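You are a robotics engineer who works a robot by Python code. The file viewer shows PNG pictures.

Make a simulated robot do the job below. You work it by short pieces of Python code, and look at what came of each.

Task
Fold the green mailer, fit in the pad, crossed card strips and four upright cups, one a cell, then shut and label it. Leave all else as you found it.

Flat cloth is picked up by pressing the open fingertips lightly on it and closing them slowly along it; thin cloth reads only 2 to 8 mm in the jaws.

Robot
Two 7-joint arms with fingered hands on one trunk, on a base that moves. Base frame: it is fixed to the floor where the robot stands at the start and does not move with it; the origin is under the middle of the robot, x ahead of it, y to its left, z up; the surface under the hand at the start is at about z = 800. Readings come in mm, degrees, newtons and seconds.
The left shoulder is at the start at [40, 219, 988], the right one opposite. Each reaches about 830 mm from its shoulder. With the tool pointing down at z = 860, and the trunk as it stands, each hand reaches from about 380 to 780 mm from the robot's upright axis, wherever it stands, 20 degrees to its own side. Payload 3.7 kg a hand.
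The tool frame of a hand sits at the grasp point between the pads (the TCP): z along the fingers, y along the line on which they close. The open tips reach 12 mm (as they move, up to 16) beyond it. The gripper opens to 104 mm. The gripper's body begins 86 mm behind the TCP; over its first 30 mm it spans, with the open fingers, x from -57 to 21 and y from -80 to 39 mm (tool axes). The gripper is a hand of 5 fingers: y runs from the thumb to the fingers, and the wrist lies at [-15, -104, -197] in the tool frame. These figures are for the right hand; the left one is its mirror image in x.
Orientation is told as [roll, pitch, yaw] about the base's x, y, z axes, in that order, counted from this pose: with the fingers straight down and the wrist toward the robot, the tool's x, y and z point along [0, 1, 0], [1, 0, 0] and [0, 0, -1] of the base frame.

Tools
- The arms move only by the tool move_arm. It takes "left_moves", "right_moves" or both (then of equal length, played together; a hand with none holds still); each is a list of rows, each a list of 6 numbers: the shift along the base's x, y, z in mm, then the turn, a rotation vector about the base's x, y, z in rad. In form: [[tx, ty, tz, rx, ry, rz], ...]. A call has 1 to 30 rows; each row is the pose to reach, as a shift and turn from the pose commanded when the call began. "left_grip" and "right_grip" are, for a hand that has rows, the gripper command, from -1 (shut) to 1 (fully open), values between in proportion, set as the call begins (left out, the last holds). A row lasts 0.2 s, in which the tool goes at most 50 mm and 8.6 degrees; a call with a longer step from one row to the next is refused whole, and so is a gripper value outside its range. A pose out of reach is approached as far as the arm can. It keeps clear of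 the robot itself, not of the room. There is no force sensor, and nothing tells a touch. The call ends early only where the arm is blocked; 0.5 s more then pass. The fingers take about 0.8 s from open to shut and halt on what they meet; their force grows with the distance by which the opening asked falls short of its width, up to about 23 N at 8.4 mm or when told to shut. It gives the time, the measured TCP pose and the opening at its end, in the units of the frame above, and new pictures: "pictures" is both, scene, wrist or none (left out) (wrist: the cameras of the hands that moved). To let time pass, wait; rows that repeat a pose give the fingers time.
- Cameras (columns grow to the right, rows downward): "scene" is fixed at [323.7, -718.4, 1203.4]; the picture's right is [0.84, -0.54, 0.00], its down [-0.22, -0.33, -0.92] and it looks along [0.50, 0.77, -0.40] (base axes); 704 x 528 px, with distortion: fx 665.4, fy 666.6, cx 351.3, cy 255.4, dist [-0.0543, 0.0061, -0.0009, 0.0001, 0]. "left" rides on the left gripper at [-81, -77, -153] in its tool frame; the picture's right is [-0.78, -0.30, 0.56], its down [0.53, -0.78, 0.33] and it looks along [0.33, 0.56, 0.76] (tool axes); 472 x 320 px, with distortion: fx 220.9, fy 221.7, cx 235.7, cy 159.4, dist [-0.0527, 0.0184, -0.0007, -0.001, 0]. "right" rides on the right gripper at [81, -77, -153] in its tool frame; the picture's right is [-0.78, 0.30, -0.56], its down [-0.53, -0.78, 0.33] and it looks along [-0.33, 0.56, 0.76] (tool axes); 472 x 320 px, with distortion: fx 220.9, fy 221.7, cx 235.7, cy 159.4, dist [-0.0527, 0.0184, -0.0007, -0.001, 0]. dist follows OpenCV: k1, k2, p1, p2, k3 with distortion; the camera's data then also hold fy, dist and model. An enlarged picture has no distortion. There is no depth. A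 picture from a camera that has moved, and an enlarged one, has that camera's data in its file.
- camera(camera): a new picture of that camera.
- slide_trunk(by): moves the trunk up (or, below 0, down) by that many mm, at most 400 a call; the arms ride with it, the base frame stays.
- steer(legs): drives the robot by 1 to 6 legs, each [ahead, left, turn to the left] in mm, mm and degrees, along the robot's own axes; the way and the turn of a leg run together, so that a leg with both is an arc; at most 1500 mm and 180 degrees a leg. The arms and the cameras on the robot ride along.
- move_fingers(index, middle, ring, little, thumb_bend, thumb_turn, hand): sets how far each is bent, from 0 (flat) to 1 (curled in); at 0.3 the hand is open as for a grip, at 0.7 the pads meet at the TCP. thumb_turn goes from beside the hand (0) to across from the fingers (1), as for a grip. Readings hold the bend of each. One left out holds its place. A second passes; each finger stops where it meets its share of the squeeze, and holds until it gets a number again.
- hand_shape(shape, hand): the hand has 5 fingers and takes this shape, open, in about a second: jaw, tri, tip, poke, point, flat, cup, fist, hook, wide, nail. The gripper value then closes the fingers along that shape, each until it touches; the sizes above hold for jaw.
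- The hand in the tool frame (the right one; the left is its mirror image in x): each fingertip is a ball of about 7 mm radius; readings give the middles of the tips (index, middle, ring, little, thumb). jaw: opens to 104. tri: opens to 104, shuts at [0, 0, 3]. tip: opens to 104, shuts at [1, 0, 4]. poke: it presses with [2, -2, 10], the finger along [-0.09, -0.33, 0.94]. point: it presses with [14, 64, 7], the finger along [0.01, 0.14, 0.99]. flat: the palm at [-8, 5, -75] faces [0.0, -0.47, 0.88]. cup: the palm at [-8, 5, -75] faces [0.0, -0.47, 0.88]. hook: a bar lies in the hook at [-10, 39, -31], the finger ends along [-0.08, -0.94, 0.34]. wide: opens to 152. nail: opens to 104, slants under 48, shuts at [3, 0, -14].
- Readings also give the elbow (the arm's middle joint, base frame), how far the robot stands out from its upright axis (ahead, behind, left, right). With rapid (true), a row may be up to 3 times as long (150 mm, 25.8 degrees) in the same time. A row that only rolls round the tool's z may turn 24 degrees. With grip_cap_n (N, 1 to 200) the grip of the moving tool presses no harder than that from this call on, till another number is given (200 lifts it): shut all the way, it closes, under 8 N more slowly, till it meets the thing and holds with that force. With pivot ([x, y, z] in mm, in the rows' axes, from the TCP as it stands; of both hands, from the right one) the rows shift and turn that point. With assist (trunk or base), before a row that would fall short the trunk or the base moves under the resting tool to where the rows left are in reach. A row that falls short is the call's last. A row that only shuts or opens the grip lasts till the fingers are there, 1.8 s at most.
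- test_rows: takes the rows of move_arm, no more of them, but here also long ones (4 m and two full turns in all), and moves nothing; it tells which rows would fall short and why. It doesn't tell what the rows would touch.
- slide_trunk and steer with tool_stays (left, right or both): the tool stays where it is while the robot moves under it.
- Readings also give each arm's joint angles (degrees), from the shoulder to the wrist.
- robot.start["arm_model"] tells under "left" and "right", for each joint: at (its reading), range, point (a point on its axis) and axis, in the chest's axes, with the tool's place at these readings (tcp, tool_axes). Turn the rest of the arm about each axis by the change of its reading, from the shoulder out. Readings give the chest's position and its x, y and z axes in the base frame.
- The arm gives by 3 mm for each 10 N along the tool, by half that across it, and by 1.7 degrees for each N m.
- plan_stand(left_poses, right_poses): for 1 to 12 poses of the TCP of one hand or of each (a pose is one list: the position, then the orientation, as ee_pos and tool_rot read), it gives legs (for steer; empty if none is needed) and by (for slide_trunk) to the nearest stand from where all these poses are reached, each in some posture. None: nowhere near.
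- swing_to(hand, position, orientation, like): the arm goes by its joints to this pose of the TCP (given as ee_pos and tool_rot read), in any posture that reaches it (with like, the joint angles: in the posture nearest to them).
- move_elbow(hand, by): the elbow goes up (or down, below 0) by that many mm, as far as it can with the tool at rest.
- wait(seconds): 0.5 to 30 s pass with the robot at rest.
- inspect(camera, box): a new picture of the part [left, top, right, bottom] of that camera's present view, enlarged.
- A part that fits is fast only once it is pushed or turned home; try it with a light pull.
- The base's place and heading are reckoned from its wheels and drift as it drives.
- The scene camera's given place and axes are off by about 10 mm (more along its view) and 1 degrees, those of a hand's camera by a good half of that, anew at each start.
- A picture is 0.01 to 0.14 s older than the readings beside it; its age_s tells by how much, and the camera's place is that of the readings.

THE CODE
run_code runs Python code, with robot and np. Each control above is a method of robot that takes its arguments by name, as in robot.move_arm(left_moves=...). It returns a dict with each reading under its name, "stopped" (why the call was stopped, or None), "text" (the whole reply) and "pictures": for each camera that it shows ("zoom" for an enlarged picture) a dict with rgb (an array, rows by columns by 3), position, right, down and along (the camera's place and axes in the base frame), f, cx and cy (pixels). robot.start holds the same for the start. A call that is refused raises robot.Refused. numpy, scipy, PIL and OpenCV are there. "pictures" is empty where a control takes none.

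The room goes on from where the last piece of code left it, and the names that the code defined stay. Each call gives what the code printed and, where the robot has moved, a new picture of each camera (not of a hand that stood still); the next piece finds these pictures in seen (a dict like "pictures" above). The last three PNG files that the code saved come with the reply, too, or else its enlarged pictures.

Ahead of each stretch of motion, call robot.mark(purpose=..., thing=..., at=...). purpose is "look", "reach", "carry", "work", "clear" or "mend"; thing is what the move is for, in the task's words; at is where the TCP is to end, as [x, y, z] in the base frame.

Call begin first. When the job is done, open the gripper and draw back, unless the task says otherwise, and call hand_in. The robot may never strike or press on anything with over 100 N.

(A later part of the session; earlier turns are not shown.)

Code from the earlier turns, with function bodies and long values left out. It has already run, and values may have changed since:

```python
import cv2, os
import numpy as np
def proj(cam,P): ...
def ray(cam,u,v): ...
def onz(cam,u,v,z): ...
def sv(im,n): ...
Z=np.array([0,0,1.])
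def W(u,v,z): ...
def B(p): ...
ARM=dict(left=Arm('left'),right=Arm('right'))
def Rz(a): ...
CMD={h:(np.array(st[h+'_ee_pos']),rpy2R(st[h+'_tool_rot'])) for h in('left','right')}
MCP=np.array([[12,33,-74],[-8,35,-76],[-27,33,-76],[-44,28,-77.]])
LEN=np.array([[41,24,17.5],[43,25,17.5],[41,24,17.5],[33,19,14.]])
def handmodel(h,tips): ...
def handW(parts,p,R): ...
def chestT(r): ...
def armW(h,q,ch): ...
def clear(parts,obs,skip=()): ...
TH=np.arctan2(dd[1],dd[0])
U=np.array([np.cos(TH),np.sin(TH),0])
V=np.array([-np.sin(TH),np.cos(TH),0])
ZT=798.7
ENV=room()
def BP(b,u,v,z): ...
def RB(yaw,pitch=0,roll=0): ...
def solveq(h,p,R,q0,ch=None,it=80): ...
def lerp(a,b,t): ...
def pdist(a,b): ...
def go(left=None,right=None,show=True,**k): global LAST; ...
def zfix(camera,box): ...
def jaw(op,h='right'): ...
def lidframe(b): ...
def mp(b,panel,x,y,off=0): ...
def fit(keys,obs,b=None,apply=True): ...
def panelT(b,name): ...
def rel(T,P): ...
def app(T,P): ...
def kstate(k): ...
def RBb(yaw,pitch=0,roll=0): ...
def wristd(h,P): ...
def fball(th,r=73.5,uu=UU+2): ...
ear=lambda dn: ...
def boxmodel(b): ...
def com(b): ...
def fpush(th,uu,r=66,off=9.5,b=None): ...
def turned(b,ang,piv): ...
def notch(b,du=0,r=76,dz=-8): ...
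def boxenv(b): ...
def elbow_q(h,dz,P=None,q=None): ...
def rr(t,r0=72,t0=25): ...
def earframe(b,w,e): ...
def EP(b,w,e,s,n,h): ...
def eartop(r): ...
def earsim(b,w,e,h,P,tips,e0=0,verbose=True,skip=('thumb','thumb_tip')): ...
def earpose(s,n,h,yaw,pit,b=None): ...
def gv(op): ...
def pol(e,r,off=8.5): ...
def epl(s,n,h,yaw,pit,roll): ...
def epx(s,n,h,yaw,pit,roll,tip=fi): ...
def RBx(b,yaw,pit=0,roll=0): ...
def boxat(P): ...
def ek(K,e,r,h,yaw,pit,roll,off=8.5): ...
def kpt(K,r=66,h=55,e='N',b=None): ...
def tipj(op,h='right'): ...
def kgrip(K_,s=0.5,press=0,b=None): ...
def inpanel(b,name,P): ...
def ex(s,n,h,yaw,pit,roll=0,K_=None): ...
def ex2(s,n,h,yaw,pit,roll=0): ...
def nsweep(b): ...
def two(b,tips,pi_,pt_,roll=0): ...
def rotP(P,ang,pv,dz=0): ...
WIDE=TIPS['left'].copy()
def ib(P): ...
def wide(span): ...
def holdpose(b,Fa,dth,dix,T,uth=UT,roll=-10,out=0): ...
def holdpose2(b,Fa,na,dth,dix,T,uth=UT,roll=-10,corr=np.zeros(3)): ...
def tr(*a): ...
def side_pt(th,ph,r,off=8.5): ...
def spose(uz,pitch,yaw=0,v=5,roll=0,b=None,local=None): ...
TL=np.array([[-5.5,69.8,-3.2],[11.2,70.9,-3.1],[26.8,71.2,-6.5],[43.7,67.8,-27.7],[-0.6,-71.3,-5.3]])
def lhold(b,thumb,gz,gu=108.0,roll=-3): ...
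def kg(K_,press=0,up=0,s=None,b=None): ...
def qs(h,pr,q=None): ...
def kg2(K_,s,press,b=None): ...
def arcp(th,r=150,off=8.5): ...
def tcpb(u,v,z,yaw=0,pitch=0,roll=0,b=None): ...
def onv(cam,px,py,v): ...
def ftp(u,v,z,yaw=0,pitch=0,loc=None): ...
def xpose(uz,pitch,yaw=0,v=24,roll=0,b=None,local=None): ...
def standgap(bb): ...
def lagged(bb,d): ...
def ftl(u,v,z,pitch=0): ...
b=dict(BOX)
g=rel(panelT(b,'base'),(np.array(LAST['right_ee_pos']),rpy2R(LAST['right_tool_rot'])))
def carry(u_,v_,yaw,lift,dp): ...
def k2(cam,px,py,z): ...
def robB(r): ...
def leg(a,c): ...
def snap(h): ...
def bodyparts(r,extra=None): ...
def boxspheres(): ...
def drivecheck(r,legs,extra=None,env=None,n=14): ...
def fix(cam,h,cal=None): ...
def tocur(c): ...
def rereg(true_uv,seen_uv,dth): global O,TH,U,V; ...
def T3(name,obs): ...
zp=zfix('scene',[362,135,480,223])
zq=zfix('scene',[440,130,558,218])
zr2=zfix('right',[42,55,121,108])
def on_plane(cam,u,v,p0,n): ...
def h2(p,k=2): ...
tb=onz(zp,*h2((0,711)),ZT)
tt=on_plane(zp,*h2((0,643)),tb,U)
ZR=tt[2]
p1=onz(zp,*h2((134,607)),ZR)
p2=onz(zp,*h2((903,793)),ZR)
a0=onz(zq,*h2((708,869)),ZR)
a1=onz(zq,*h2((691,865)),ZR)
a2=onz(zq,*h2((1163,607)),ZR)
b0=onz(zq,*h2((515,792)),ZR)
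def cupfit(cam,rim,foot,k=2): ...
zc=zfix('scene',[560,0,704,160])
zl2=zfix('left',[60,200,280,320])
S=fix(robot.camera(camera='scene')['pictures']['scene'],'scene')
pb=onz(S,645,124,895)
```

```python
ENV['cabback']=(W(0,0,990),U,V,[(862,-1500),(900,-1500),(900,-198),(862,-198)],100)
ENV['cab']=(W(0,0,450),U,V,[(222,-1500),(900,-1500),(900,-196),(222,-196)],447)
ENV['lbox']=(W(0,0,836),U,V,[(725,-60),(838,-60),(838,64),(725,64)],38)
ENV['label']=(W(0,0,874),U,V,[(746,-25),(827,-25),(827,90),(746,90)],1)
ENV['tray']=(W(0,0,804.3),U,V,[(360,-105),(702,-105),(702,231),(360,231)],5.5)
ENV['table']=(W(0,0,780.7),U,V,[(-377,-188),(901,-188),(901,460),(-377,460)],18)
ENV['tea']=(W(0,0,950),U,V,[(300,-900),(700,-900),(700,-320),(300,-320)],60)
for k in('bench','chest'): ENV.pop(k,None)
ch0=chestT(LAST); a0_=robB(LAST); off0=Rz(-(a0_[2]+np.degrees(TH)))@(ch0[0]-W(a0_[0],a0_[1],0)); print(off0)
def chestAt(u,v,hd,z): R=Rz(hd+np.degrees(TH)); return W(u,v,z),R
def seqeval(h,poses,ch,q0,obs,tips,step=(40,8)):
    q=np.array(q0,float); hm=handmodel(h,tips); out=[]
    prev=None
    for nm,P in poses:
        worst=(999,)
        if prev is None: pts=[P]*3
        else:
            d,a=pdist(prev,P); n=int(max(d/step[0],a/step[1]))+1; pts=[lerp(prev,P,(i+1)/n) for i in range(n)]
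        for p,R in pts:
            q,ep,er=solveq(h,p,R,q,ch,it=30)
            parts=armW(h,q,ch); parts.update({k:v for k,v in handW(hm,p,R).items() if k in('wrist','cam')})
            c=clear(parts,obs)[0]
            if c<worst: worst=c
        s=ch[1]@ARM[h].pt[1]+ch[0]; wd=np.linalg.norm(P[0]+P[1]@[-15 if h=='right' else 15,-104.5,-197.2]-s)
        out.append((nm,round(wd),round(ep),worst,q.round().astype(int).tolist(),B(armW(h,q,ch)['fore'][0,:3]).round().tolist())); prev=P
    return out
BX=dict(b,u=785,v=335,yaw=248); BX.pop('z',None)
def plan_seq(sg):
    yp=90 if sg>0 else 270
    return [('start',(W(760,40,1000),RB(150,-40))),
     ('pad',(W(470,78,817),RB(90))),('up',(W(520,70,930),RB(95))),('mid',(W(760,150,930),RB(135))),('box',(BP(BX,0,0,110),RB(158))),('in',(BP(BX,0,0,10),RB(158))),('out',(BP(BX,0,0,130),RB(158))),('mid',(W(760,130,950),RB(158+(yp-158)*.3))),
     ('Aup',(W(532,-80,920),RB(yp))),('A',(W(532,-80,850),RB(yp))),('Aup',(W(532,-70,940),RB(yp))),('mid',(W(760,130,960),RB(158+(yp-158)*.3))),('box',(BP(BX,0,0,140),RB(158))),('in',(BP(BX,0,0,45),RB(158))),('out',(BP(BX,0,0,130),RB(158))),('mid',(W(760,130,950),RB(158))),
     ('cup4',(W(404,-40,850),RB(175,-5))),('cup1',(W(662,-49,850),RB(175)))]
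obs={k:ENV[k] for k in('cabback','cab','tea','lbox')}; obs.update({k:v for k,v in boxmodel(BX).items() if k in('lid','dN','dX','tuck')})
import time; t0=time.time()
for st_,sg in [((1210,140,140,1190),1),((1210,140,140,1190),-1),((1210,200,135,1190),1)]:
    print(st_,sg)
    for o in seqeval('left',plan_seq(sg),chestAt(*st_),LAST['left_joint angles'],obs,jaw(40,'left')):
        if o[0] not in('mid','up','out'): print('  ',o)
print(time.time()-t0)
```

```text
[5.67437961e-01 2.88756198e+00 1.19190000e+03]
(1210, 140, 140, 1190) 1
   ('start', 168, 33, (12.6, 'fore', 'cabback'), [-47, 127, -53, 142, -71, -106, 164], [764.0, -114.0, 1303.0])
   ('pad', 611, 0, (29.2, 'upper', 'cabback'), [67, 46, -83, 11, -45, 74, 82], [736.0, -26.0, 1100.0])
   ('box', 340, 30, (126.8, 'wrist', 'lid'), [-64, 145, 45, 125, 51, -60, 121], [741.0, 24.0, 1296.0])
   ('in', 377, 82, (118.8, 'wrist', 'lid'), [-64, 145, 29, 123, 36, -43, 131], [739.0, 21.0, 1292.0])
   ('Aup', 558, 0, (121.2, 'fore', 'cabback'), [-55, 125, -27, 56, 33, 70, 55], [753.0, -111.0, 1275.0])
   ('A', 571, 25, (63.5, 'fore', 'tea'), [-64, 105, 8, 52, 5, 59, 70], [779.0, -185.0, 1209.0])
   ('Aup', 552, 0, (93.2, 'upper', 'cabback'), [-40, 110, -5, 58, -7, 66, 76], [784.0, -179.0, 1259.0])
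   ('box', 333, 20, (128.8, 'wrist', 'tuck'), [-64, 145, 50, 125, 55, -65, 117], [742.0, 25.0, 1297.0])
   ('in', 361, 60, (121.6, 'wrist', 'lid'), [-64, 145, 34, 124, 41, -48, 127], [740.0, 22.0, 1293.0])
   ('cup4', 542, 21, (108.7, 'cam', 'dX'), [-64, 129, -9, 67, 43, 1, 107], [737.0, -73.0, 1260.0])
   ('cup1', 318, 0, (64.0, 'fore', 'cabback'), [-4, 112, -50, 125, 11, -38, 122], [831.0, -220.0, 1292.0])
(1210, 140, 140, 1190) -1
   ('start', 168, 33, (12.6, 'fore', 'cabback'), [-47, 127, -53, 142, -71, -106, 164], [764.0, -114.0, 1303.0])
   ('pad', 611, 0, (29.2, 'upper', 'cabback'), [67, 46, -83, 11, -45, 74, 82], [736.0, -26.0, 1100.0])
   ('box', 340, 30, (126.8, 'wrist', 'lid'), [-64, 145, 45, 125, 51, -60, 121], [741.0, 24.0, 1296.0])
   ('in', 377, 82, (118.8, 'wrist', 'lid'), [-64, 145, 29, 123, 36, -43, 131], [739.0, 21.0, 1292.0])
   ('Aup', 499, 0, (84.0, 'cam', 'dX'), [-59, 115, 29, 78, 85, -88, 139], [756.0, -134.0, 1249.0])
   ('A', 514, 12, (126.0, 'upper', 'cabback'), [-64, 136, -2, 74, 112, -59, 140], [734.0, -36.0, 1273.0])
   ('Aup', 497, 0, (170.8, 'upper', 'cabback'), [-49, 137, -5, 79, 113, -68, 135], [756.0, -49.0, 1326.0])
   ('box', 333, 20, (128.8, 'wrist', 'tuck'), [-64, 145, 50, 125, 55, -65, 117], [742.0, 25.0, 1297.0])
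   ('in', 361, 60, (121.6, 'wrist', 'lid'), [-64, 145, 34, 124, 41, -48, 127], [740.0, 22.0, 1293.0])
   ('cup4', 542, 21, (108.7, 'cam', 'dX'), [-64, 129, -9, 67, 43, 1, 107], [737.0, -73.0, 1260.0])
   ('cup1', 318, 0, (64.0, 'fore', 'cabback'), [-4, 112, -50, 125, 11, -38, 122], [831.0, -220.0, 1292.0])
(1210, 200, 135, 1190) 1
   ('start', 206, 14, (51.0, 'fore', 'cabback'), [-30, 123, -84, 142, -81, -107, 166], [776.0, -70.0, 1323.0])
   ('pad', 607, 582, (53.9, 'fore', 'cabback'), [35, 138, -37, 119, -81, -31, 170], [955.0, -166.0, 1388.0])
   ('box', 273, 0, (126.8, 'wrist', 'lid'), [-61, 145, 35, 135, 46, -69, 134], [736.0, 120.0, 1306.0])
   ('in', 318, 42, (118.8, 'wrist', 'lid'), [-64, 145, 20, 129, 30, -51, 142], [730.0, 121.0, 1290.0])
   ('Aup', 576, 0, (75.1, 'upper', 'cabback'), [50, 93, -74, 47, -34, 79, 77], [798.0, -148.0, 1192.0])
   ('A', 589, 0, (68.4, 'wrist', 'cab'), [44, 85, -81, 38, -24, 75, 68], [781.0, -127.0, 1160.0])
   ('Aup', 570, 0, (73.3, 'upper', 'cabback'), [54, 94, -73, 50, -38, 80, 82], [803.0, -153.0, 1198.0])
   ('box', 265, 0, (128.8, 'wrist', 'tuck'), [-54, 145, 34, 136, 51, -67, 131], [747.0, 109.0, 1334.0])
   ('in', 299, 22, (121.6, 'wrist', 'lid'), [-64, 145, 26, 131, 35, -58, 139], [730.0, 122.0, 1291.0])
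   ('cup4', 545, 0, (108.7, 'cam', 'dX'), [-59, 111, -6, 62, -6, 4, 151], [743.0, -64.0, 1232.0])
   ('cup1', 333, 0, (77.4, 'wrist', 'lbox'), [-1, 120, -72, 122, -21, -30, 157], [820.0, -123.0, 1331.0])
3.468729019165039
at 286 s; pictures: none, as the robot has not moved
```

```python
def plan_seq(sg,mid=(700,150,960)):
    yp=90 if sg>0 else 270
    return [('start',(W(640,70,980),RB(140,-20))),
     ('pad',(W(470,78,817),RB(90))),('up',(W(520,70,930),RB(95))),('mid',(W(*mid),RB(135))),('box',(BP(BX,0,0,110),RB(158))),('in',(BP(BX,0,0,10),RB(158))),('out',(BP(BX,0,0,130),RB(158))),('mid',(W(*mid),RB(158+(yp-158)*.3))),
     ('Aup',(W(532,-80,920),RB(yp))),('A',(W(532,-80,850),RB(yp))),('Aup',(W(532,-70,940),RB(yp))),('mid',(W(*mid),RB(158+(yp-158)*.3))),('box',(BP(BX,0,0,140),RB(158))),('in',(BP(BX,0,0,45),RB(158))),('out',(BP(BX,0,0,130),RB(158))),('mid',(W(*mid),RB(158))),
     ('cup4',(W(404,-40,850),RB(175,-15))),('cup1',(W(662,-49,850),RB(175)))]
qn=[45,40,-50,100,-10,-50,60]
for st_,sg in [((1205,120,150,1120),1),((1205,120,150,1120),-1),((1205,160,145,1120),-1),((1205,100,155,1060),-1)]:
    print(st_,sg)
    for o in seqeval('left',plan_seq(sg),chestAt(*st_),qn,obs,jaw(40,'left')):
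        if o[0] not in('mid','up','out'): print('  ',o)
```

```text
(1205, 120, 150, 1120) 1
   ('start', 305, 0, (-28.3, 'upper', 'cabback'), [46, 89, -44, 128, 56, -45, 43], [882.0, -313.0, 1117.0])
   ('pad', 617, 8, (-73.6, 'upper', 'cabback'), [72, 35, -52, 20, 96, -79, -84], [753.0, -67.0, 1050.0])
   ('box', 382, 0, (-3.2, 'upper', 'cabback'), [70, 19, -71, 110, 37, -106, 83], [769.0, 22.0, 1023.0])
   ('in', 398, 0, (48.1, 'upper', 'lbox'), [61, 20, -79, 106, 27, -96, 85], [784.0, 5.0, 977.0])
   ('Aup', 561, 0, (-60.2, 'upper', 'cabback'), [66, 66, -49, 54, 107, -90, -74], [804.0, -230.0, 1075.0])
   ('A', 566, 0, (-50.3, 'upper', 'cabback'), [58, 65, -49, 52, 109, -83, -80], [807.0, -228.0, 1052.0])
   ('Aup', 559, 0, (-49.7, 'upper', 'cabback'), [69, 66, -49, 55, 106, -92, -71], [800.0, -226.0, 1081.0])
   ('box', 382, 0, (0.4, 'upper', 'cabback'), [74, 18, -70, 110, 41, -109, 83], [764.0, 27.0, 1042.0])
   ('in', 390, 0, (67.2, 'upper', 'lbox'), [65, 20, -78, 108, 31, -99, 85], [776.0, 10.0, 996.0])
   ('cup4', 520, 0, (-80.7, 'upper', 'cabback'), [56, 63, -58, 71, 41, -43, 46], [805.0, -219.0, 1039.0])
   ('cup1', 307, 0, (-83.7, 'upper', 'cabback'), [43, 93, -61, 127, 44, -61, 76], [897.0, -323.0, 1127.0])
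(1205, 120, 150, 1120) -1
   ('start', 305, 0, (-28.3, 'upper', 'cabback'), [46, 89, -44, 128, 56, -45, 43], [882.0, -313.0, 1117.0])
   ('pad', 617, 8, (-73.6, 'upper', 'cabback'), [72, 35, -52, 20, 96, -79, -84], [753.0, -67.0, 1050.0])
   ('box', 382, 0, (-3.2, 'upper', 'cabback'), [70, 19, -71, 110, 37, -106, 83], [769.0, 22.0, 1023.0])
   ('in', 398, 0, (48.1, 'upper', 'lbox'), [61, 20, -79, 106, 27, -96, 85], [784.0, 5.0, 977.0])
   ('Aup', 521, 0, (11.9, 'upper', 'cabback'), [94, 55, -97, 71, 66, -113, 130], [767.0, -169.0, 1131.0])
   ('A', 526, 0, (14.6, 'upper', 'cabback'), [86, 54, -98, 69, 66, -105, 134], [765.0, -163.0, 1105.0])
   ('Aup', 522, 0, (16.6, 'upper', 'cabback'), [99, 54, -103, 70, 70, -113, 131], [766.0, -161.0, 1150.0])
   ('box', 382, 0, (71.2, 'upper', 'cabback'), [100, 21, -98, 110, 61, -88, 99], [756.0, 17.0, 1170.0])
   ('in', 390, 0, (121.6, 'wrist', 'lid'), [90, 19, -106, 108, 48, -83, 105], [754.0, 26.0, 1118.0])
   ('cup4', 520, 0, (-27.8, 'upper', 'cabback'), [87, 64, -108, 71, 47, -33, 64], [790.0, -215.0, 1108.0])
   ('cup1', 307, 0, (-44.0, 'fore', 'cabback'), [92, 93, -108, 127, 44, -62, 74], [900.0, -324.0, 1114.0])
(1205, 160, 145, 1120) -1
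   ('start', 295, 0, (51.6, 'fore', 'cabback'), [32, 115, -45, 130, 52, -19, 56], [923.0, -268.0, 1231.0])
   ('pad', 603, 81, (77.9, 'fore', 'cabback'), [-64, 128, 10, 51, 20, 48, 79], [753.0, -94.0, 1190.0])
   ('box', 329, 17, (122.3, 'wrist', 'tuck'), [-64, 145, 59, 126, 60, -70, 110], [749.0, 6.0, 1230.0])
   ('in', 348, 51, (118.8, 'wrist', 'lid'), [-64, 145, 41, 126, 45, -52, 121], [747.0, 3.0, 1224.0])
   ('Aup', 501, 0, (46.8, 'upper', 'cabback'), [-63, 115, 50, 77, 77, -103, 131], [775.0, -151.0, 1175.0])
   ('A', 507, 0, (62.2, 'upper', 'cabback'), [-64, 121, 33, 76, 86, -87, 137], [762.0, -124.0, 1181.0])
   ('Aup', 502, 0, (79.2, 'upper', 'cabback'), [-52, 121, 33, 77, 86, -98, 132], [776.0, -133.0, 1214.0])
   ('box', 329, 12, (108.8, 'cam', 'tuck'), [-64, 145, 65, 125, 65, -75, 107], [750.0, 7.0, 1232.0])
   ('in', 338, 36, (121.6, 'wrist', 'lid'), [-64, 145, 47, 126, 50, -58, 118], [748.0, 4.0, 1226.0])
   ('cup4', 510, 0, (-12.9, 'upper', 'cabback'), [-64, 110, 30, 74, 47, -21, 76], [787.0, -176.0, 1156.0])
   ('cup1', 302, 0, (-112.6, 'fore', 'cabback'), [-48, 61, 46, 128, 45, -72, 48], [964.0, -286.0, 1015.0])
(1205, 100, 155, 1060) -1
   ('start', 330, 0, (-120.0, 'upper', 'cabback'), [64, 71, -45, 122, 62, -63, 35], [852.0, -304.0, 1022.0])
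   ('pad', 627, 19, (-134.6, 'upper', 'cabback'), [80, 27, -56, 20, 95, -82, -79], [762.0, -78.0, 1024.0])
   ('box', 419, 0, (-3.4, 'upper', 'cabback'), [84, 10, -75, 101, 49, -103, 83], [777.0, 16.0, 1033.0])
   ('in', 420, 0, (51.5, 'upper', 'lbox'), [75, 12, -84, 101, 39, -95, 87], [783.0, 5.0, 981.0])
   ('Aup', 544, 0, (-5.3, 'upper', 'cabback'), [105, 42, -108, 62, 75, -113, 127], [775.0, -160.0, 1120.0])
   ('A', 542, 0, (3.5, 'upper', 'cabback'), [98, 43, -109, 63, 75, -106, 132], [771.0, -161.0, 1089.0])
   ('Aup', 549, 0, (5.3, 'upper', 'cabback'), [109, 39, -112, 60, 79, -113, 127], [776.0, -149.0, 1137.0])
   ('box', 423, 0, (47.6, 'upper', 'cabback'), [110, 11, -99, 100, 72, -83, 93], [791.0, 3.0, 1167.0])
   ('in', 417, 0, (105.0, 'upper', 'cabback'), [102, 10, -106, 102, 61, -78, 101], [781.0, 15.0, 1119.0])
   ('cup4', 526, 0, (-63.2, 'upper', 'cabback'), [95, 55, -109, 69, 56, -39, 57], [794.0, -226.0, 1073.0])
   ('cup1', 313, 0, (-74.6, 'upper', 'cabback'), [105, 82, -109, 126, 54, -71, 71], [889.0, -338.0, 1071.0])
at 286 s; pictures: none, as the robot has not moved
```

```python
print('far end, high trunk')
for st_,sg in [((1205,160,145,1230),-1)]:
    for o in seqeval('left',plan_seq(sg),chestAt(*st_),qn,obs,jaw(40,'left')):
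        if o[0] not in('mid','up','out'): print('  ',o)
BY=dict(b,u=780,v=340,yaw=0); BY.pop('z',None)
def plan2(mid=(560,330,950)):
    M=lambda y:('mid',(W(*mid),RB(y)))
    return [('start',(BP(BY,-14,88,37),RB(-78,-4))),('out',(BP(BY,-14,88,130),RB(-78,-4))),M(-85),
     ('pad',(W(470,78,817),RB(-90))),('up',(W(470,90,920),RB(-90))),M(-90),('box',(BP(BY,0,0,110),RB(-90))),('in',(BP(BY,0,0,10),RB(-90))),('out',(BP(BY,0,0,110),RB(-90))),M(-90),
     ('Aup',(W(532,-80,900),RB(-90))),('A',(W(532,-80,850),RB(-90))),('up',(W(532,-70,930),RB(-90))),M(-90),('box',(BP(BY,0,0,135),RB(-90))),('in',(BP(BY,0,0,45),RB(-90))),('out',(BP(BY,0,0,110),RB(-90))),M(-90),
     ('B',(W(532,-41,850),RB(-90))),M(-45),('box',(BP(BY,0,0,135),RB(0))),('inB',(BP(BY,0,0,45),RB(0))),('out',(BP(BY,0,0,110),RB(0))),M(-45),
     ('cup4',(W(404,-40,850),RB(-90))),('cup1',(W(662,-49,850),RB(-70))),('cup3',(W(655,143,850),RB(-30)))]
obs2={k:ENV[k] for k in('cabback','cab','tea','lbox','stand','gusF')}; obs2.update({k:v for k,v in boxmodel(BY).items() if k in('lid','dN','dX','tuck')})
qr=[36,48,-44,115,38,-50,21]
for st_ in [(600,765,-45,1150),(640,765,-40,1190),(600,765,-50,1100)]:
    print(st_)
    for o in seqeval('right',plan2(),chestAt(*st_),qr,obs2,jaw(40)):
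        if o[0] not in('mid','up','out'): print('  ',o)
```

```text
far end, high trunk
   ('start', 312, 0, (85.5, 'fore', 'cabback'), [23, 104, -55, 126, 0, -21, 95], [880.0, -261.0, 1290.0])
   ('pad', 632, 217, (88.6, 'fore', 'cabback'), [-64, 121, 9, 54, 35, 27, 59], [763.0, -128.0, 1286.0])
   ('box', 351, 56, (122.3, 'wrist', 'tuck'), [-64, 145, 39, 126, 43, -50, 123], [747.0, 3.0, 1334.0])
   ('in', 398, 118, (118.8, 'wrist', 'lid'), [-64, 145, 26, 123, 30, -37, 132], [746.0, -0.0, 1331.0])
   ('Aup', 514, 0, (67.7, 'cam', 'tuck'), [-64, 132, 12, 73, 101, -70, 138], [748.0, -71.0, 1308.0])
   ('A', 534, 62, (161.3, 'wrist', 'cab'), [-64, 130, 12, 75, 101, -70, 151], [751.0, -83.0, 1304.0])
   ('Aup', 510, 0, (172.6, 'wrist', 'dX'), [-60, 145, -5, 74, 120, -61, 132], [751.0, -14.0, 1343.0])
   ('box', 342, 42, (108.8, 'cam', 'tuck'), [-64, 145, 44, 126, 48, -55, 119], [748.0, 4.0, 1335.0])
   ('in', 379, 94, (121.6, 'wrist', 'lid'), [-64, 145, 30, 124, 34, -41, 129], [747.0, 1.0, 1332.0])
   ('cup4', 544, 76, (95.4, 'cam', 'dX'), [-64, 122, 8, 70, 5, -11, 135], [762.0, -125.0, 1287.0])
   ('cup1', 346, 0, (71.9, 'fore', 'cabback'), [-32, 109, -26, 119, 4, -38, 128], [820.0, -207.0, 1302.0])
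(600, 765, -45, 1150)
   ('start', 287, 0, (213.3, 'wrist', 'lid'), [4, 1, -37, 132, -39, -113, 48], [504.0, 561.0, 835.0])
   ('pad', 424, 0, (12.1, 'cam', 'dN'), [42, 1, 70, 100, -21, -81, -35], [611.0, 413.0, 921.0])
   ('box', 327, 0, (123.2, 'wrist', 'dN'), [20, -21, -10, 123, -52, -112, 24], [639.0, 582.0, 880.0])
   ('in', 355, 0, (118.8, 'wrist', 'lid'), [6, -18, -9, 117, -46, -96, 36], [582.0, 617.0, 854.0])
   ('Aup', 563, 0, (-8.2, 'fore', 'dN'), [63, 21, 54, 53, -32, -70, -13], [569.0, 305.0, 1030.0])
   ('A', 570, 0, (10.1, 'fore', 'dN'), [59, 21, 56, 50, -30, -64, -12], [562.0, 312.0, 1011.0])
   ('box', 325, 5, (125.5, 'wrist', 'tuck'), [22, -21, -11, 124, -53, -113, 22], [646.0, 575.0, 885.0])
   ('in', 342, 0, (121.6, 'wrist', 'lid'), [10, -19, -10, 120, -48, -102, 32], [601.0, 608.0, 861.0])
   ('B', 532, 0, (-0.6, 'fore', 'dN'), [53, 14, 56, 67, -28, -71, -16], [584.0, 341.0, 978.0])
   ('box', 329, 22, (25.6, 'fore', 'tuck'), [129, -21, 145, 119, -78, -72, -135], [717.0, 485.0, 1328.0])
   ('inB', 346, 21, (4.5, 'fore', 'dN'), [113, -21, 145, 114, -65, -73, -143], [745.0, 456.0, 1254.0])
   ('cup4', 536, 0, (47.0, 'upper', 'tuck'), [84, 23, 105, 65, -58, -53, -58], [572.0, 284.0, 1115.0])
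   ('cup1', 567, 0, (-2.8, 'fore', 'tuck'), [84, 6, 103, 52, -66, -48, -46], [656.0, 327.0, 1113.0])
   ('cup3', 423, 0, (-19.4, 'cam', 'dN'), [88, -13, 108, 100, -49, -84, -111], [732.0, 400.0, 1137.0])
(640, 765, -40, 1190)
   ('start', 260, 0, (213.3, 'wrist', 'lid'), [-2, 20, -40, 137, -29, -113, 67], [471.0, 497.0, 887.0])
   ('pad', 435, 0, (2.7, 'fore', 'dN'), [55, 7, 96, 97, -24, -73, -59], [685.0, 365.0, 1008.0])
   ('box', 282, 0, (106.2, 'fore', 'tuck'), [8, -21, -1, 133, -50, -104, 20], [650.0, 620.0, 901.0])
   ('in', 326, 0, (118.8, 'wrist', 'lid'), [-4, -19, 1, 123, -43, -87, 33], [593.0, 652.0, 890.0])
   ('Aup', 556, 0, (-18.7, 'fore', 'dN'), [55, 28, 61, 57, -25, -69, -20], [598.0, 301.0, 1041.0])
   ('A', 567, 0, (-8.2, 'fore', 'dN'), [51, 28, 64, 52, -24, -62, -19], [590.0, 308.0, 1026.0])
   ('box', 276, 0, (107.0, 'fore', 'tuck'), [13, -21, -2, 134, -52, -109, 17], [667.0, 606.0, 906.0])
   ('in', 308, 0, (121.6, 'wrist', 'lid'), [-1, -20, 0, 127, -45, -93, 29], [609.0, 643.0, 891.0])
   ('B', 529, 0, (-14.6, 'fore', 'dN'), [46, 21, 65, 68, -21, -69, -22], [609.0, 337.0, 994.0])
   ('box', 294, 0, (50.7, 'wrist', 'tuck'), [11, 34, 4, 130, 56, -98, -10], [468.0, 394.0, 935.0])
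   ('inB', 325, 0, (43.3, 'fore', 'dN'), [-1, 30, 2, 123, 49, -84, -21], [438.0, 442.0, 915.0])
   ('cup4', 546, 0, (74.1, 'cam', 'dN'), [7, 51, 41, 61, 31, -65, 1], [394.0, 355.0, 1003.0])
   ('cup1', 554, 0, (19.3, 'fore', 'dN'), [34, 40, 11, 57, 24, -65, 2], [514.0, 317.0, 1003.0])
   ('cup3', 417, 0, (-19.4, 'cam', 'dN'), [-3, 40, 26, 102, 54, -78, -21], [398.0, 410.0, 951.0])
(600, 765, -50, 1100)
   ('start', 286, 0, (213.3, 'wrist', 'lid'), [6, -14, -35, 132, -48, -112, 30], [555.0, 615.0, 799.0])
   ('pad', 422, 0, (12.1, 'cam', 'dN'), [47, -1, 61, 100, -26, -86, -32], [603.0, 405.0, 892.0])
   ('box', 343, 13, (123.2, 'wrist', 'dN'), [24, -21, -16, 122, -51, -113, 23], [638.0, 565.0, 841.0])
   ('in', 356, 0, (118.8, 'wrist', 'lid'), [14, -19, -15, 116, -46, -105, 32], [600.0, 596.0, 817.0])
   ('Aup', 574, 0, (-8.3, 'fore', 'dN'), [72, 17, 50, 48, -37, -72, -11], [558.0, 305.0, 1020.0])
   ('A', 576, 0, (16.3, 'fore', 'dN'), [67, 17, 52, 47, -35, -67, -11], [554.0, 311.0, 996.0])
   ('box', 344, 20, (125.5, 'wrist', 'tuck'), [26, -21, -17, 123, -52, -113, 22], [643.0, 559.0, 846.0])
   ('in', 348, 0, (121.6, 'wrist', 'lid'), [19, -21, -15, 118, -48, -110, 28], [619.0, 583.0, 827.0])
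   ('B', 538, 0, (-1.3, 'fore', 'dN'), [61, 10, 52, 64, -33, -74, -15], [579.0, 337.0, 961.0])
   ('box', 349, 38, (18.8, 'fore', 'tuck'), [134, -21, 145, 111, -87, -77, -126], [682.0, 487.0, 1297.0])
   ('inB', 353, 37, (-22.8, 'fore', 'dN'), [119, -21, 145, 110, -75, -76, -136], [710.0, 454.0, 1233.0])
   ('cup4', 538, 0, (74.1, 'cam', 'dN'), [104, 22, 121, 64, -86, -39, -58], [534.0, 293.0, 1161.0])
   ('cup1', 575, 0, (19.4, 'fore', 'tuck'), [97, 5, 122, 47, -94, -40, -40], [623.0, 326.0, 1129.0])
   ('cup3', 428, 0, (-19.4, 'cam', 'dN'), [119, -4, 138, 99, -75, -56, -119], [647.0, 383.0, 1241.0])
at 286 s; pictures: none, as the robot has not moved
```

```python
print(robot.start['stands out'])
def relpose(h,ch):
    c0,R0=chestT(LAST); p,R=CMD[h]; return ch[0]+ch[1]@R0.T@(p-c0),ch[1]@R0.T@R
def plan3(BY,ch):
    y=BY['yaw']; M=lambda yy,z=950:('mid',(W(590,230,z),RB(yy)))
    G=app(panelT(BY,'base'),g)
    return [('now',relpose('right',ch)),('start',G),('out',(G[0]+100*Z,G[1])),M(-75),
     ('pad',(W(470,78,817),RB(-90))),('up',(W(470,90,920),RB(-90))),M(-75),('box',(BP(BY,0,0,110),RB(y-90))),('in',(BP(BY,0,0,10),RB(y-90))),('out',(BP(BY,0,0,110),RB(y-90))),M(-75),
     ('Aup',(W(532,-80,900),RB(-90))),('A',(W(532,-80,850),RB(-90))),('up',(W(532,-70,930),RB(-90))),M(-75),('box',(BP(BY,0,0,135),RB(y-90))),('in',(BP(BY,0,0,45),RB(y-90))),('out',(BP(BY,0,0,110),RB(y-90))),M(-75),
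     ('B',(W(532,-41,850),RB(-90))),M(-30),('box',(BP(BY,0,0,135),RB(y))),('inB',(BP(BY,0,0,45),RB(y))),('out',(BP(BY,0,0,110),RB(y))),M(-30),
     ('cup4',(W(404,-40,850),RB(-85,-5))),('cup1',(W(662,-49,850),RB(-60,-10))),('cup3',(W(655,143,850),RB(-45))),M(-45),('cellKX',(BP(BY,45,-38,55),RB(y-45))),('cellFN',(BP(BY,-45,38,55),RB(y-45)))]
for st_,BY in [((500,760,-44,1130),dict(b,u=776,v=334,yaw=42)),((520,765,-42,1100),dict(b,u=776,v=334,yaw=45))]:
    BY.pop('z',None); print(st_)
    obs2={k:ENV[k] for k in('cabback','cab','tea','lbox','stand','gusF','table')}; obs2.update({k:v for k,v in boxmodel(BY).items() if k in('lid','dN','dX','tuck')})
    ch=chestAt(*st_)
    for o in seqeval('right',plan3(BY,ch),ch,LAST['right_joint angles'],obs2,jaw(40)):
        if o[0] not in('up','out'): print('  ',o)
```

```text
[635.0, 427.0, 439.0, 516.0]
(500, 760, -44, 1130)
   ('now', 336, 0, (155.1, 'upper', 'stand'), [66, 42, -36, 121, 50, -86, 32], [398.0, 271.0, 1045.0])
   ('start', 281, 0, (80.4, 'upper', 'table'), [35, 41, -54, 133, 20, -90, 57], [350.0, 328.0, 934.0])
   ('mid', 304, 0, (51.7, 'upper', 'stand'), [42, 57, -28, 128, 41, -111, 69], [293.0, 295.0, 1007.0])
   ('pad', 418, 0, (-20.0, 'upper', 'stand'), [15, 71, -21, 101, 37, -73, 69], [202.0, 330.0, 1029.0])
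   ('mid', 304, 0, (-14.5, 'upper', 'stand'), [42, 57, -28, 128, 41, -111, 69], [292.0, 295.0, 1008.0])
   ('box', 365, 0, (79.9, 'upper', 'stand'), [53, 28, -50, 114, 30, -103, 59], [451.0, 312.0, 970.0])
   ('in', 385, 0, (78.7, 'upper', 'table'), [43, 30, -56, 110, 21, -90, 61], [420.0, 332.0, 932.0])
   ('mid', 304, 0, (51.4, 'upper', 'stand'), [42, 57, -28, 128, 41, -111, 69], [292.0, 295.0, 1007.0])
   ('Aup', 570, 0, (34.8, 'upper', 'stand'), [62, 47, -32, 50, 30, -73, 35], [368.0, 271.0, 1041.0])
   ('A', 576, 0, (127.2, 'upper', 'stand'), [58, 46, -32, 47, 30, -67, 36], [369.0, 277.0, 1023.0])
   ('mid', 304, 0, (37.9, 'upper', 'stand'), [42, 56, -28, 128, 41, -111, 68], [294.0, 296.0, 1005.0])
   ('box', 364, 0, (83.0, 'upper', 'stand'), [56, 27, -48, 115, 32, -106, 58], [460.0, 309.0, 981.0])
   ('in', 375, 0, (89.8, 'upper', 'table'), [46, 30, -54, 112, 24, -95, 60], [429.0, 325.0, 944.0])
   ('mid', 304, 0, (51.9, 'upper', 'stand'), [42, 56, -28, 128, 41, -111, 69], [293.0, 295.0, 1006.0])
   ('B', 538, 0, (28.8, 'upper', 'stand'), [49, 51, -30, 64, 31, -73, 45], [331.0, 287.0, 1006.0])
   ('mid', 329, 0, (-13.6, 'upper', 'stand'), [32, 72, -20, 123, 69, -75, 25], [217.0, 311.0, 1054.0])
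   ('box', 464, 0, (-3.0, 'upper', 'stand'), [60, 31, -41, 89, 86, -91, -40], [447.0, 294.0, 1003.0])
   ('inB', 473, 0, (43.3, 'fore', 'dN'), [51, 31, -44, 86, 82, -83, -48], [431.0, 310.0, 966.0])
   ('mid', 329, 0, (-12.9, 'upper', 'stand'), [32, 73, -21, 123, 69, -75, 25], [216.0, 311.0, 1056.0])
   ('cup4', 505, 0, (-17.4, 'upper', 'stand'), [23, 72, -20, 76, 46, -57, 42], [210.0, 320.0, 1041.0])
   ('cup1', 563, 0, (-7.6, 'upper', 'stand'), [55, 40, -33, 53, 38, -52, 17], [392.0, 286.0, 1001.0])
   ('cup3', 426, 0, (24.0, 'cam', 'dN'), [37, 53, -32, 99, 45, -72, 29], [302.0, 305.0, 982.0])
   ('mid', 312, 0, (-5.2, 'upper', 'stand'), [34, 69, -21, 126, 58, -85, 42], [233.0, 307.0, 1040.0])
   ('cellKX', 441, 0, (20.5, 'upper', 'stand'), [51, 27, -48, 95, 50, -74, 7], [451.0, 320.0, 958.0])
   ('cellFN', 356, 0, (81.1, 'wrist', 'lid'), [39, 47, -41, 116, 57, -73, 9], [332.0, 309.0, 963.0])
(520, 765, -42, 1100)
   ('now', 336, 0, (138.8, 'wrist', 'tuck'), [66, 42, -36, 121, 50, -86, 32], [435.0, 272.0, 1015.0])
   ('start', 250, 0, (75.9, 'upper', 'table'), [35, 49, -48, 139, 28, -89, 56], [348.0, 314.0, 930.0])
   ('mid', 293, 0, (49.4, 'upper', 'stand'), [43, 66, -24, 130, 50, -110, 70], [290.0, 293.0, 1012.0])
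   ('pad', 407, 0, (-3.8, 'upper', 'stand'), [7, 86, -20, 104, 47, -65, 76], [207.0, 327.0, 1075.0])
   ('mid', 293, 0, (-4.7, 'upper', 'stand'), [41, 63, -21, 130, 48, -112, 69], [296.0, 294.0, 1001.0])
   ('box', 341, 0, (86.0, 'upper', 'stand'), [54, 34, -45, 120, 36, -106, 56], [460.0, 301.0, 953.0])
   ('in', 354, 0, (60.6, 'upper', 'table'), [42, 36, -51, 117, 26, -92, 58], [424.0, 320.0, 914.0])
   ('mid', 293, 0, (55.4, 'upper', 'stand'), [41, 64, -21, 130, 48, -112, 69], [296.0, 294.0, 1001.0])
   ('Aup', 564, 0, (38.7, 'upper', 'stand'), [61, 52, -28, 53, 31, -76, 32], [377.0, 270.0, 1020.0])
   ('A', 567, 0, (134.4, 'upper', 'stand'), [56, 51, -27, 52, 32, -70, 34], [374.0, 276.0, 1000.0])
   ('mid', 293, 0, (42.8, 'upper', 'stand'), [40, 63, -20, 130, 48, -113, 68], [298.0, 295.0, 997.0])
   ('box', 342, 0, (86.5, 'upper', 'stand'), [59, 34, -45, 120, 40, -108, 57], [467.0, 293.0, 972.0])
   ('in', 346, 0, (79.8, 'upper', 'table'), [48, 37, -51, 119, 30, -96, 59], [433.0, 308.0, 933.0])
   ('mid', 293, 0, (49.2, 'upper', 'stand'), [43, 66, -24, 130, 50, -110, 70], [290.0, 293.0, 1012.0])
   ('B', 529, 0, (26.9, 'upper', 'stand'), [48, 58, -28, 68, 35, -75, 44], [333.0, 286.0, 994.0])
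   ('mid', 324, 0, (-2.9, 'upper', 'stand'), [25, 87, -14, 124, 80, -67, 25], [209.0, 324.0, 1092.0])
   ('box', 452, 0, (-0.8, 'upper', 'stand'), [60, 35, -37, 92, 90, -96, -40], [463.0, 288.0, 982.0])
   ('inB', 455, 0, (43.3, 'fore', 'dN'), [50, 36, -39, 91, 85, -88, -48], [441.0, 304.0, 943.0])
   ('mid', 324, 0, (-1.3, 'upper', 'stand'), [21, 86, -9, 124, 79, -68, 24], [210.0, 324.0, 1086.0])
   ('cup4', 502, 0, (-3.6, 'upper', 'stand'), [18, 83, -21, 77, 57, -52, 43], [215.0, 322.0, 1063.0])
   ('cup1', 550, 0, (-2.6, 'upper', 'stand'), [53, 47, -31, 59, 41, -56, 17], [391.0, 282.0, 982.0])
   ('cup3', 411, 0, (33.5, 'cam', 'dN'), [36, 61, -29, 103, 51, -72, 30], [301.0, 301.0, 979.0])
   ('mid', 305, 0, (-1.1, 'upper', 'stand'), [30, 82, -16, 128, 68, -79, 43], [224.0, 315.0, 1066.0])
   ('cellKX', 417, 0, (18.0, 'upper', 'stand'), [51, 33, -44, 101, 56, -78, 6], [460.0, 310.0, 939.0])
   ('cellFN', 341, 0, (81.1, 'wrist', 'lid'), [38, 53, -35, 120, 65, -74, 6], [336.0, 303.0, 954.0])
at 286 s; pictures: none, as the robot has not moved
```

```python
def plan3(BY,ch):
    y=BY['yaw']; M=lambda yy,z=935:('mid',(W(640,200,z),RB(yy)))
    G=app(panelT(BY,'base'),g)
    return [('now',relpose('right',ch)),('start',G),('out',(G[0]+75*Z,G[1])),M(-70),
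     ('pad',(W(470,78,817),RB(-90))),('up',(W(490,90,900),RB(-90))),M(-70,915),('box',(BP(BY,0,0,105),RB(y-90))),('in',(BP(BY,0,0,10),RB(y-90))),('out',(BP(BY,0,0,105),RB(y-90))),M(-70),
     ('Aup',(W(532,-80,900),RB(-90))),('A',(W(532,-80,850),RB(-90))),('up',(W(532,-70,920),RB(-90))),M(-70),('box',(BP(BY,0,0,135),RB(y-90))),('in',(BP(BY,0,0,45),RB(y-90))),('out',(BP(BY,0,0,105),RB(y-90))),M(-70),
     ('B',(W(532,-41,850),RB(-90))),M(-30),('box',(BP(BY,0,0,135),RB(y))),('inB',(BP(BY,0,0,45),RB(y))),('out',(BP(BY,0,0,105),RB(y))),M(-30),
     ('cup4',(W(404,-40,850),RB(-90,-5))),('cup1',(W(662,-49,850),RB(-70,-10))),('cup3',(W(655,143,850),RB(-45))),M(-45),('cellKX',(BP(BY,45,-38,55),RB(y-45))),('cellFN',(BP(BY,-45,38,55),RB(y-45)))]
for st_,BY in [((580,765,-42,1230),dict(b,u=776,v=334,yaw=42)),((590,770,-45,1190),dict(b,u=776,v=334,yaw=45))]:
    BY.pop('z',None); print(st_)
    obs2={k:ENV[k] for k in('cabback','cab','tea','lbox','stand','gusF','table')}; obs2.update({k:v for k,v in boxmodel(BY).items() if k in('lid','dN','dX','tuck')})
    ch=chestAt(*st_)
    for o in seqeval('right',plan3(BY,ch),ch,LAST['right_joint angles'],obs2,jaw(40)):
        if o[0] not in('up','out'): print('  ',o)
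```

```text
(580, 765, -42, 1230)
   ('now', 336, 0, (182.4, 'wrist', 'tuck'), [66, 42, -36, 121, 50, -86, 32], [495.0, 272.0, 1145.0])
   ('start', 280, 0, (95.7, 'upper', 'stand'), [8, 56, -50, 133, 4, -67, 63], [322.0, 361.0, 1045.0])
   ('mid', 327, 0, (80.4, 'upper', 'stand'), [13, 69, -22, 123, 34, -80, 68], [299.0, 329.0, 1117.0])
   ('pad', 450, 0, (78.6, 'upper', 'stand'), [-12, 79, -18, 93, 33, -47, 81], [258.0, 344.0, 1160.0])
   ('mid', 333, 0, (106.3, 'cam', 'dN'), [-54, 115, 20, 122, 36, -53, 108], [362.0, 282.0, 1297.0])
   ('box', 319, 10, (118.6, 'wrist', 'dN'), [-64, 145, 29, 125, 32, -50, 124], [528.0, 283.0, 1332.0])
   ('in', 368, 74, (111.0, 'wrist', 'table'), [-64, 145, 17, 121, 17, -35, 136], [525.0, 281.0, 1329.0])
   ('mid', 327, 0, (117.9, 'cam', 'tuck'), [-44, 124, 7, 123, 37, -47, 115], [390.0, 290.0, 1347.0])
   ('Aup', 571, 82, (63.0, 'cam', 'dN'), [-64, 131, -11, 59, 109, -13, 76], [441.0, 268.0, 1303.0])
   ('A', 585, 122, (148.8, 'cam', 'lbox'), [-64, 131, -11, 59, 109, -10, 115], [441.0, 268.0, 1303.0])
   ('mid', 327, 0, (69.7, 'cam', 'dN'), [-43, 127, 5, 123, 36, -45, 119], [403.0, 292.0, 1358.0])
   ('box', 308, 0, (124.4, 'wrist', 'dN'), [-62, 145, 32, 127, 38, -54, 120], [526.0, 286.0, 1341.0])
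   ('in', 348, 47, (121.6, 'wrist', 'lid'), [-64, 145, 20, 122, 22, -39, 132], [526.0, 282.0, 1330.0])
   ('mid', 327, 0, (117.9, 'cam', 'tuck'), [-44, 124, 7, 123, 37, -47, 115], [390.0, 290.0, 1347.0])
   ('B', 548, 90, (52.8, 'cam', 'dN'), [-64, 119, 12, 68, 60, -28, 87], [387.0, 272.0, 1282.0])
   ('mid', 361, 0, (80.0, 'cam', 'dN'), [-35, 123, -8, 115, 26, -10, 88], [367.0, 302.0, 1359.0])
   ('box', 419, 0, (50.7, 'wrist', 'tuck'), [-59, 145, 20, 101, 3, 29, 75], [519.0, 288.0, 1352.0])
   ('inB', 449, 41, (43.4, 'wrist', 'dN'), [-64, 145, 15, 105, 24, 18, 49], [525.0, 281.0, 1329.0])
   ('mid', 361, 0, (56.9, 'wrist', 'lid'), [-35, 124, -8, 115, 23, -10, 92], [370.0, 302.0, 1361.0])
   ('cup4', 537, 54, (137.7, 'wrist', 'dN'), [-64, 121, -7, 65, 30, -1, 124], [392.0, 271.0, 1283.0])
   ('cup1', 560, 131, (37.6, 'cam', 'dN'), [-64, 123, 3, 73, 19, -11, 130], [407.0, 269.0, 1290.0])
   ('cup3', 428, 0, (10.9, 'cam', 'dN'), [-63, 136, 0, 99, -19, -18, 158], [475.0, 271.0, 1317.0])
   ('mid', 342, 0, (90.1, 'wrist', 'dN'), [-41, 143, -14, 120, -14, -22, 157], [462.0, 312.0, 1406.0])
   ('cellKX', 408, 54, (55.8, 'wrist', 'lid'), [-64, 145, 22, 112, -3, -12, 116], [527.0, 282.0, 1330.0])
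   ('cellFN', 346, 1, (81.1, 'wrist', 'lid'), [-64, 145, 5, 119, -39, -24, 147], [522.0, 280.0, 1328.0])
(590, 770, -45, 1190)
   ('now', 336, 0, (155.8, 'wrist', 'tuck'), [66, 42, -36, 121, 50, -86, 32], [479.0, 283.0, 1105.0])
   ('start', 260, 0, (83.3, 'upper', 'stand'), [13, 59, -47, 137, 14, -68, 56], [312.0, 364.0, 1023.0])
   ('mid', 327, 0, (79.8, 'upper', 'stand'), [18, 61, -15, 123, 36, -90, 57], [315.0, 347.0, 1045.0])
   ('pad', 443, 0, (62.4, 'upper', 'stand'), [-13, 67, 2, 95, 35, -59, 60], [251.0, 387.0, 1065.0])
   ('mid', 331, 0, (64.4, 'upper', 'stand'), [17, 63, -19, 122, 35, -85, 60], [308.0, 347.0, 1053.0])
   ('box', 312, 0, (93.9, 'upper', 'stand'), [32, 40, -40, 126, 26, -93, 51], [426.0, 348.0, 986.0])
   ('in', 351, 0, (109.0, 'upper', 'table'), [22, 40, -45, 118, 16, -78, 52], [402.0, 375.0, 963.0])
   ('mid', 327, 0, (82.2, 'upper', 'stand'), [19, 63, -18, 123, 38, -88, 59], [311.0, 343.0, 1057.0])
   ('Aup', 574, 0, (70.6, 'cam', 'dN'), [50, 51, -22, 48, 33, -63, 27], [410.0, 297.0, 1075.0])
   ('A', 584, 0, (148.8, 'cam', 'lbox'), [48, 48, -23, 42, 33, -56, 27], [420.0, 301.0, 1060.0])
   ('mid', 327, 0, (77.0, 'cam', 'dN'), [19, 63, -17, 123, 37, -88, 59], [311.0, 343.0, 1056.0])
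   ('box', 304, 0, (97.5, 'upper', 'stand'), [36, 40, -39, 128, 30, -98, 51], [437.0, 338.0, 997.0])
   ('in', 334, 0, (118.6, 'upper', 'table'), [25, 41, -43, 121, 19, -84, 52], [408.0, 364.0, 972.0])
   ('mid', 327, 0, (81.6, 'upper', 'stand'), [19, 64, -18, 123, 38, -88, 60], [310.0, 342.0, 1060.0])
   ('B', 547, 0, (62.1, 'cam', 'dN'), [36, 54, -21, 61, 34, -62, 38], [373.0, 319.0, 1047.0])
   ('mid', 363, 0, (67.0, 'upper', 'stand'), [11, 76, -13, 115, 68, -58, 14], [270.0, 347.0, 1115.0])
   ('box', 426, 0, (50.7, 'wrist', 'tuck'), [45, 43, -36, 99, 90, -88, -49], [444.0, 313.0, 1033.0])
   ('inB', 447, 0, (43.3, 'fore', 'dN'), [37, 41, -39, 94, 85, -80, -59], [434.0, 334.0, 1003.0])
   ('mid', 363, 0, (58.2, 'wrist', 'lid'), [11, 77, -14, 115, 69, -58, 15], [269.0, 346.0, 1119.0])
   ('cup4', 535, 0, (62.8, 'fore', 'stand'), [11, 71, -13, 66, 49, -45, 38], [280.0, 349.0, 1087.0])
   ('cup1', 557, 0, (38.3, 'cam', 'dN'), [43, 45, -28, 56, 32, -47, 26], [431.0, 314.0, 1033.0])
   ('cup3', 422, 0, (17.1, 'cam', 'dN'), [19, 63, -25, 100, 50, -56, 25], [312.0, 345.0, 1053.0])
   ('mid', 343, 0, (69.0, 'upper', 'stand'), [15, 76, -18, 119, 55, -64, 37], [274.0, 344.0, 1115.0])
   ('cellKX', 401, 0, (55.8, 'wrist', 'lid'), [36, 39, -44, 106, 53, -67, 0], [443.0, 340.0, 993.0])
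   ('cellFN', 343, 0, (81.1, 'wrist', 'lid'), [20, 61, -35, 119, 63, -57, -3], [321.0, 345.0, 1043.0])
at 286 s; pictures: none, as the robot has not moved
```

```python
zr3=zfix('right',[30,55,170,165]); zl3=zfix('left',[255,185,415,293]); zs3=zfix('scene',[425,115,565,220])
def circle(c,r,z,n=48): t=np.linspace(0,2*np.pi,n); return np.array([W(c[0]+r*np.cos(a),c[1]+r*np.sin(a),z) for a in t])
def drawL(cam,lines,k=2,col=(255,0,255)):
    im=cv2.resize(cam['rgb'],None,fx=k,fy=k,interpolation=cv2.INTER_CUBIC)
    for P in lines:
        uv=(proj(cam,P)+.5)*k-.5
        if np.abs(uv).max()<9000: cv2.polylines(im,[(uv*16).astype(np.int32)],False,col,1,cv2.LINE_AA,4)
    return im
CUPS={1:(662,-49),2:(632,51),3:(650,143),4:(404,-40)}
ls=[circle(c,29,858.5) for c in CUPS.values()]+[circle(c,20,810) for c in CUPS.values()]
sv(drawL(zr3,ls),'a.png'); sv(drawL(zl3,ls),'b.png'); sv(drawL(zs3,ls),'c.png')
```

```text
at 286 s; pictures: a.png, b.png, c.png
```

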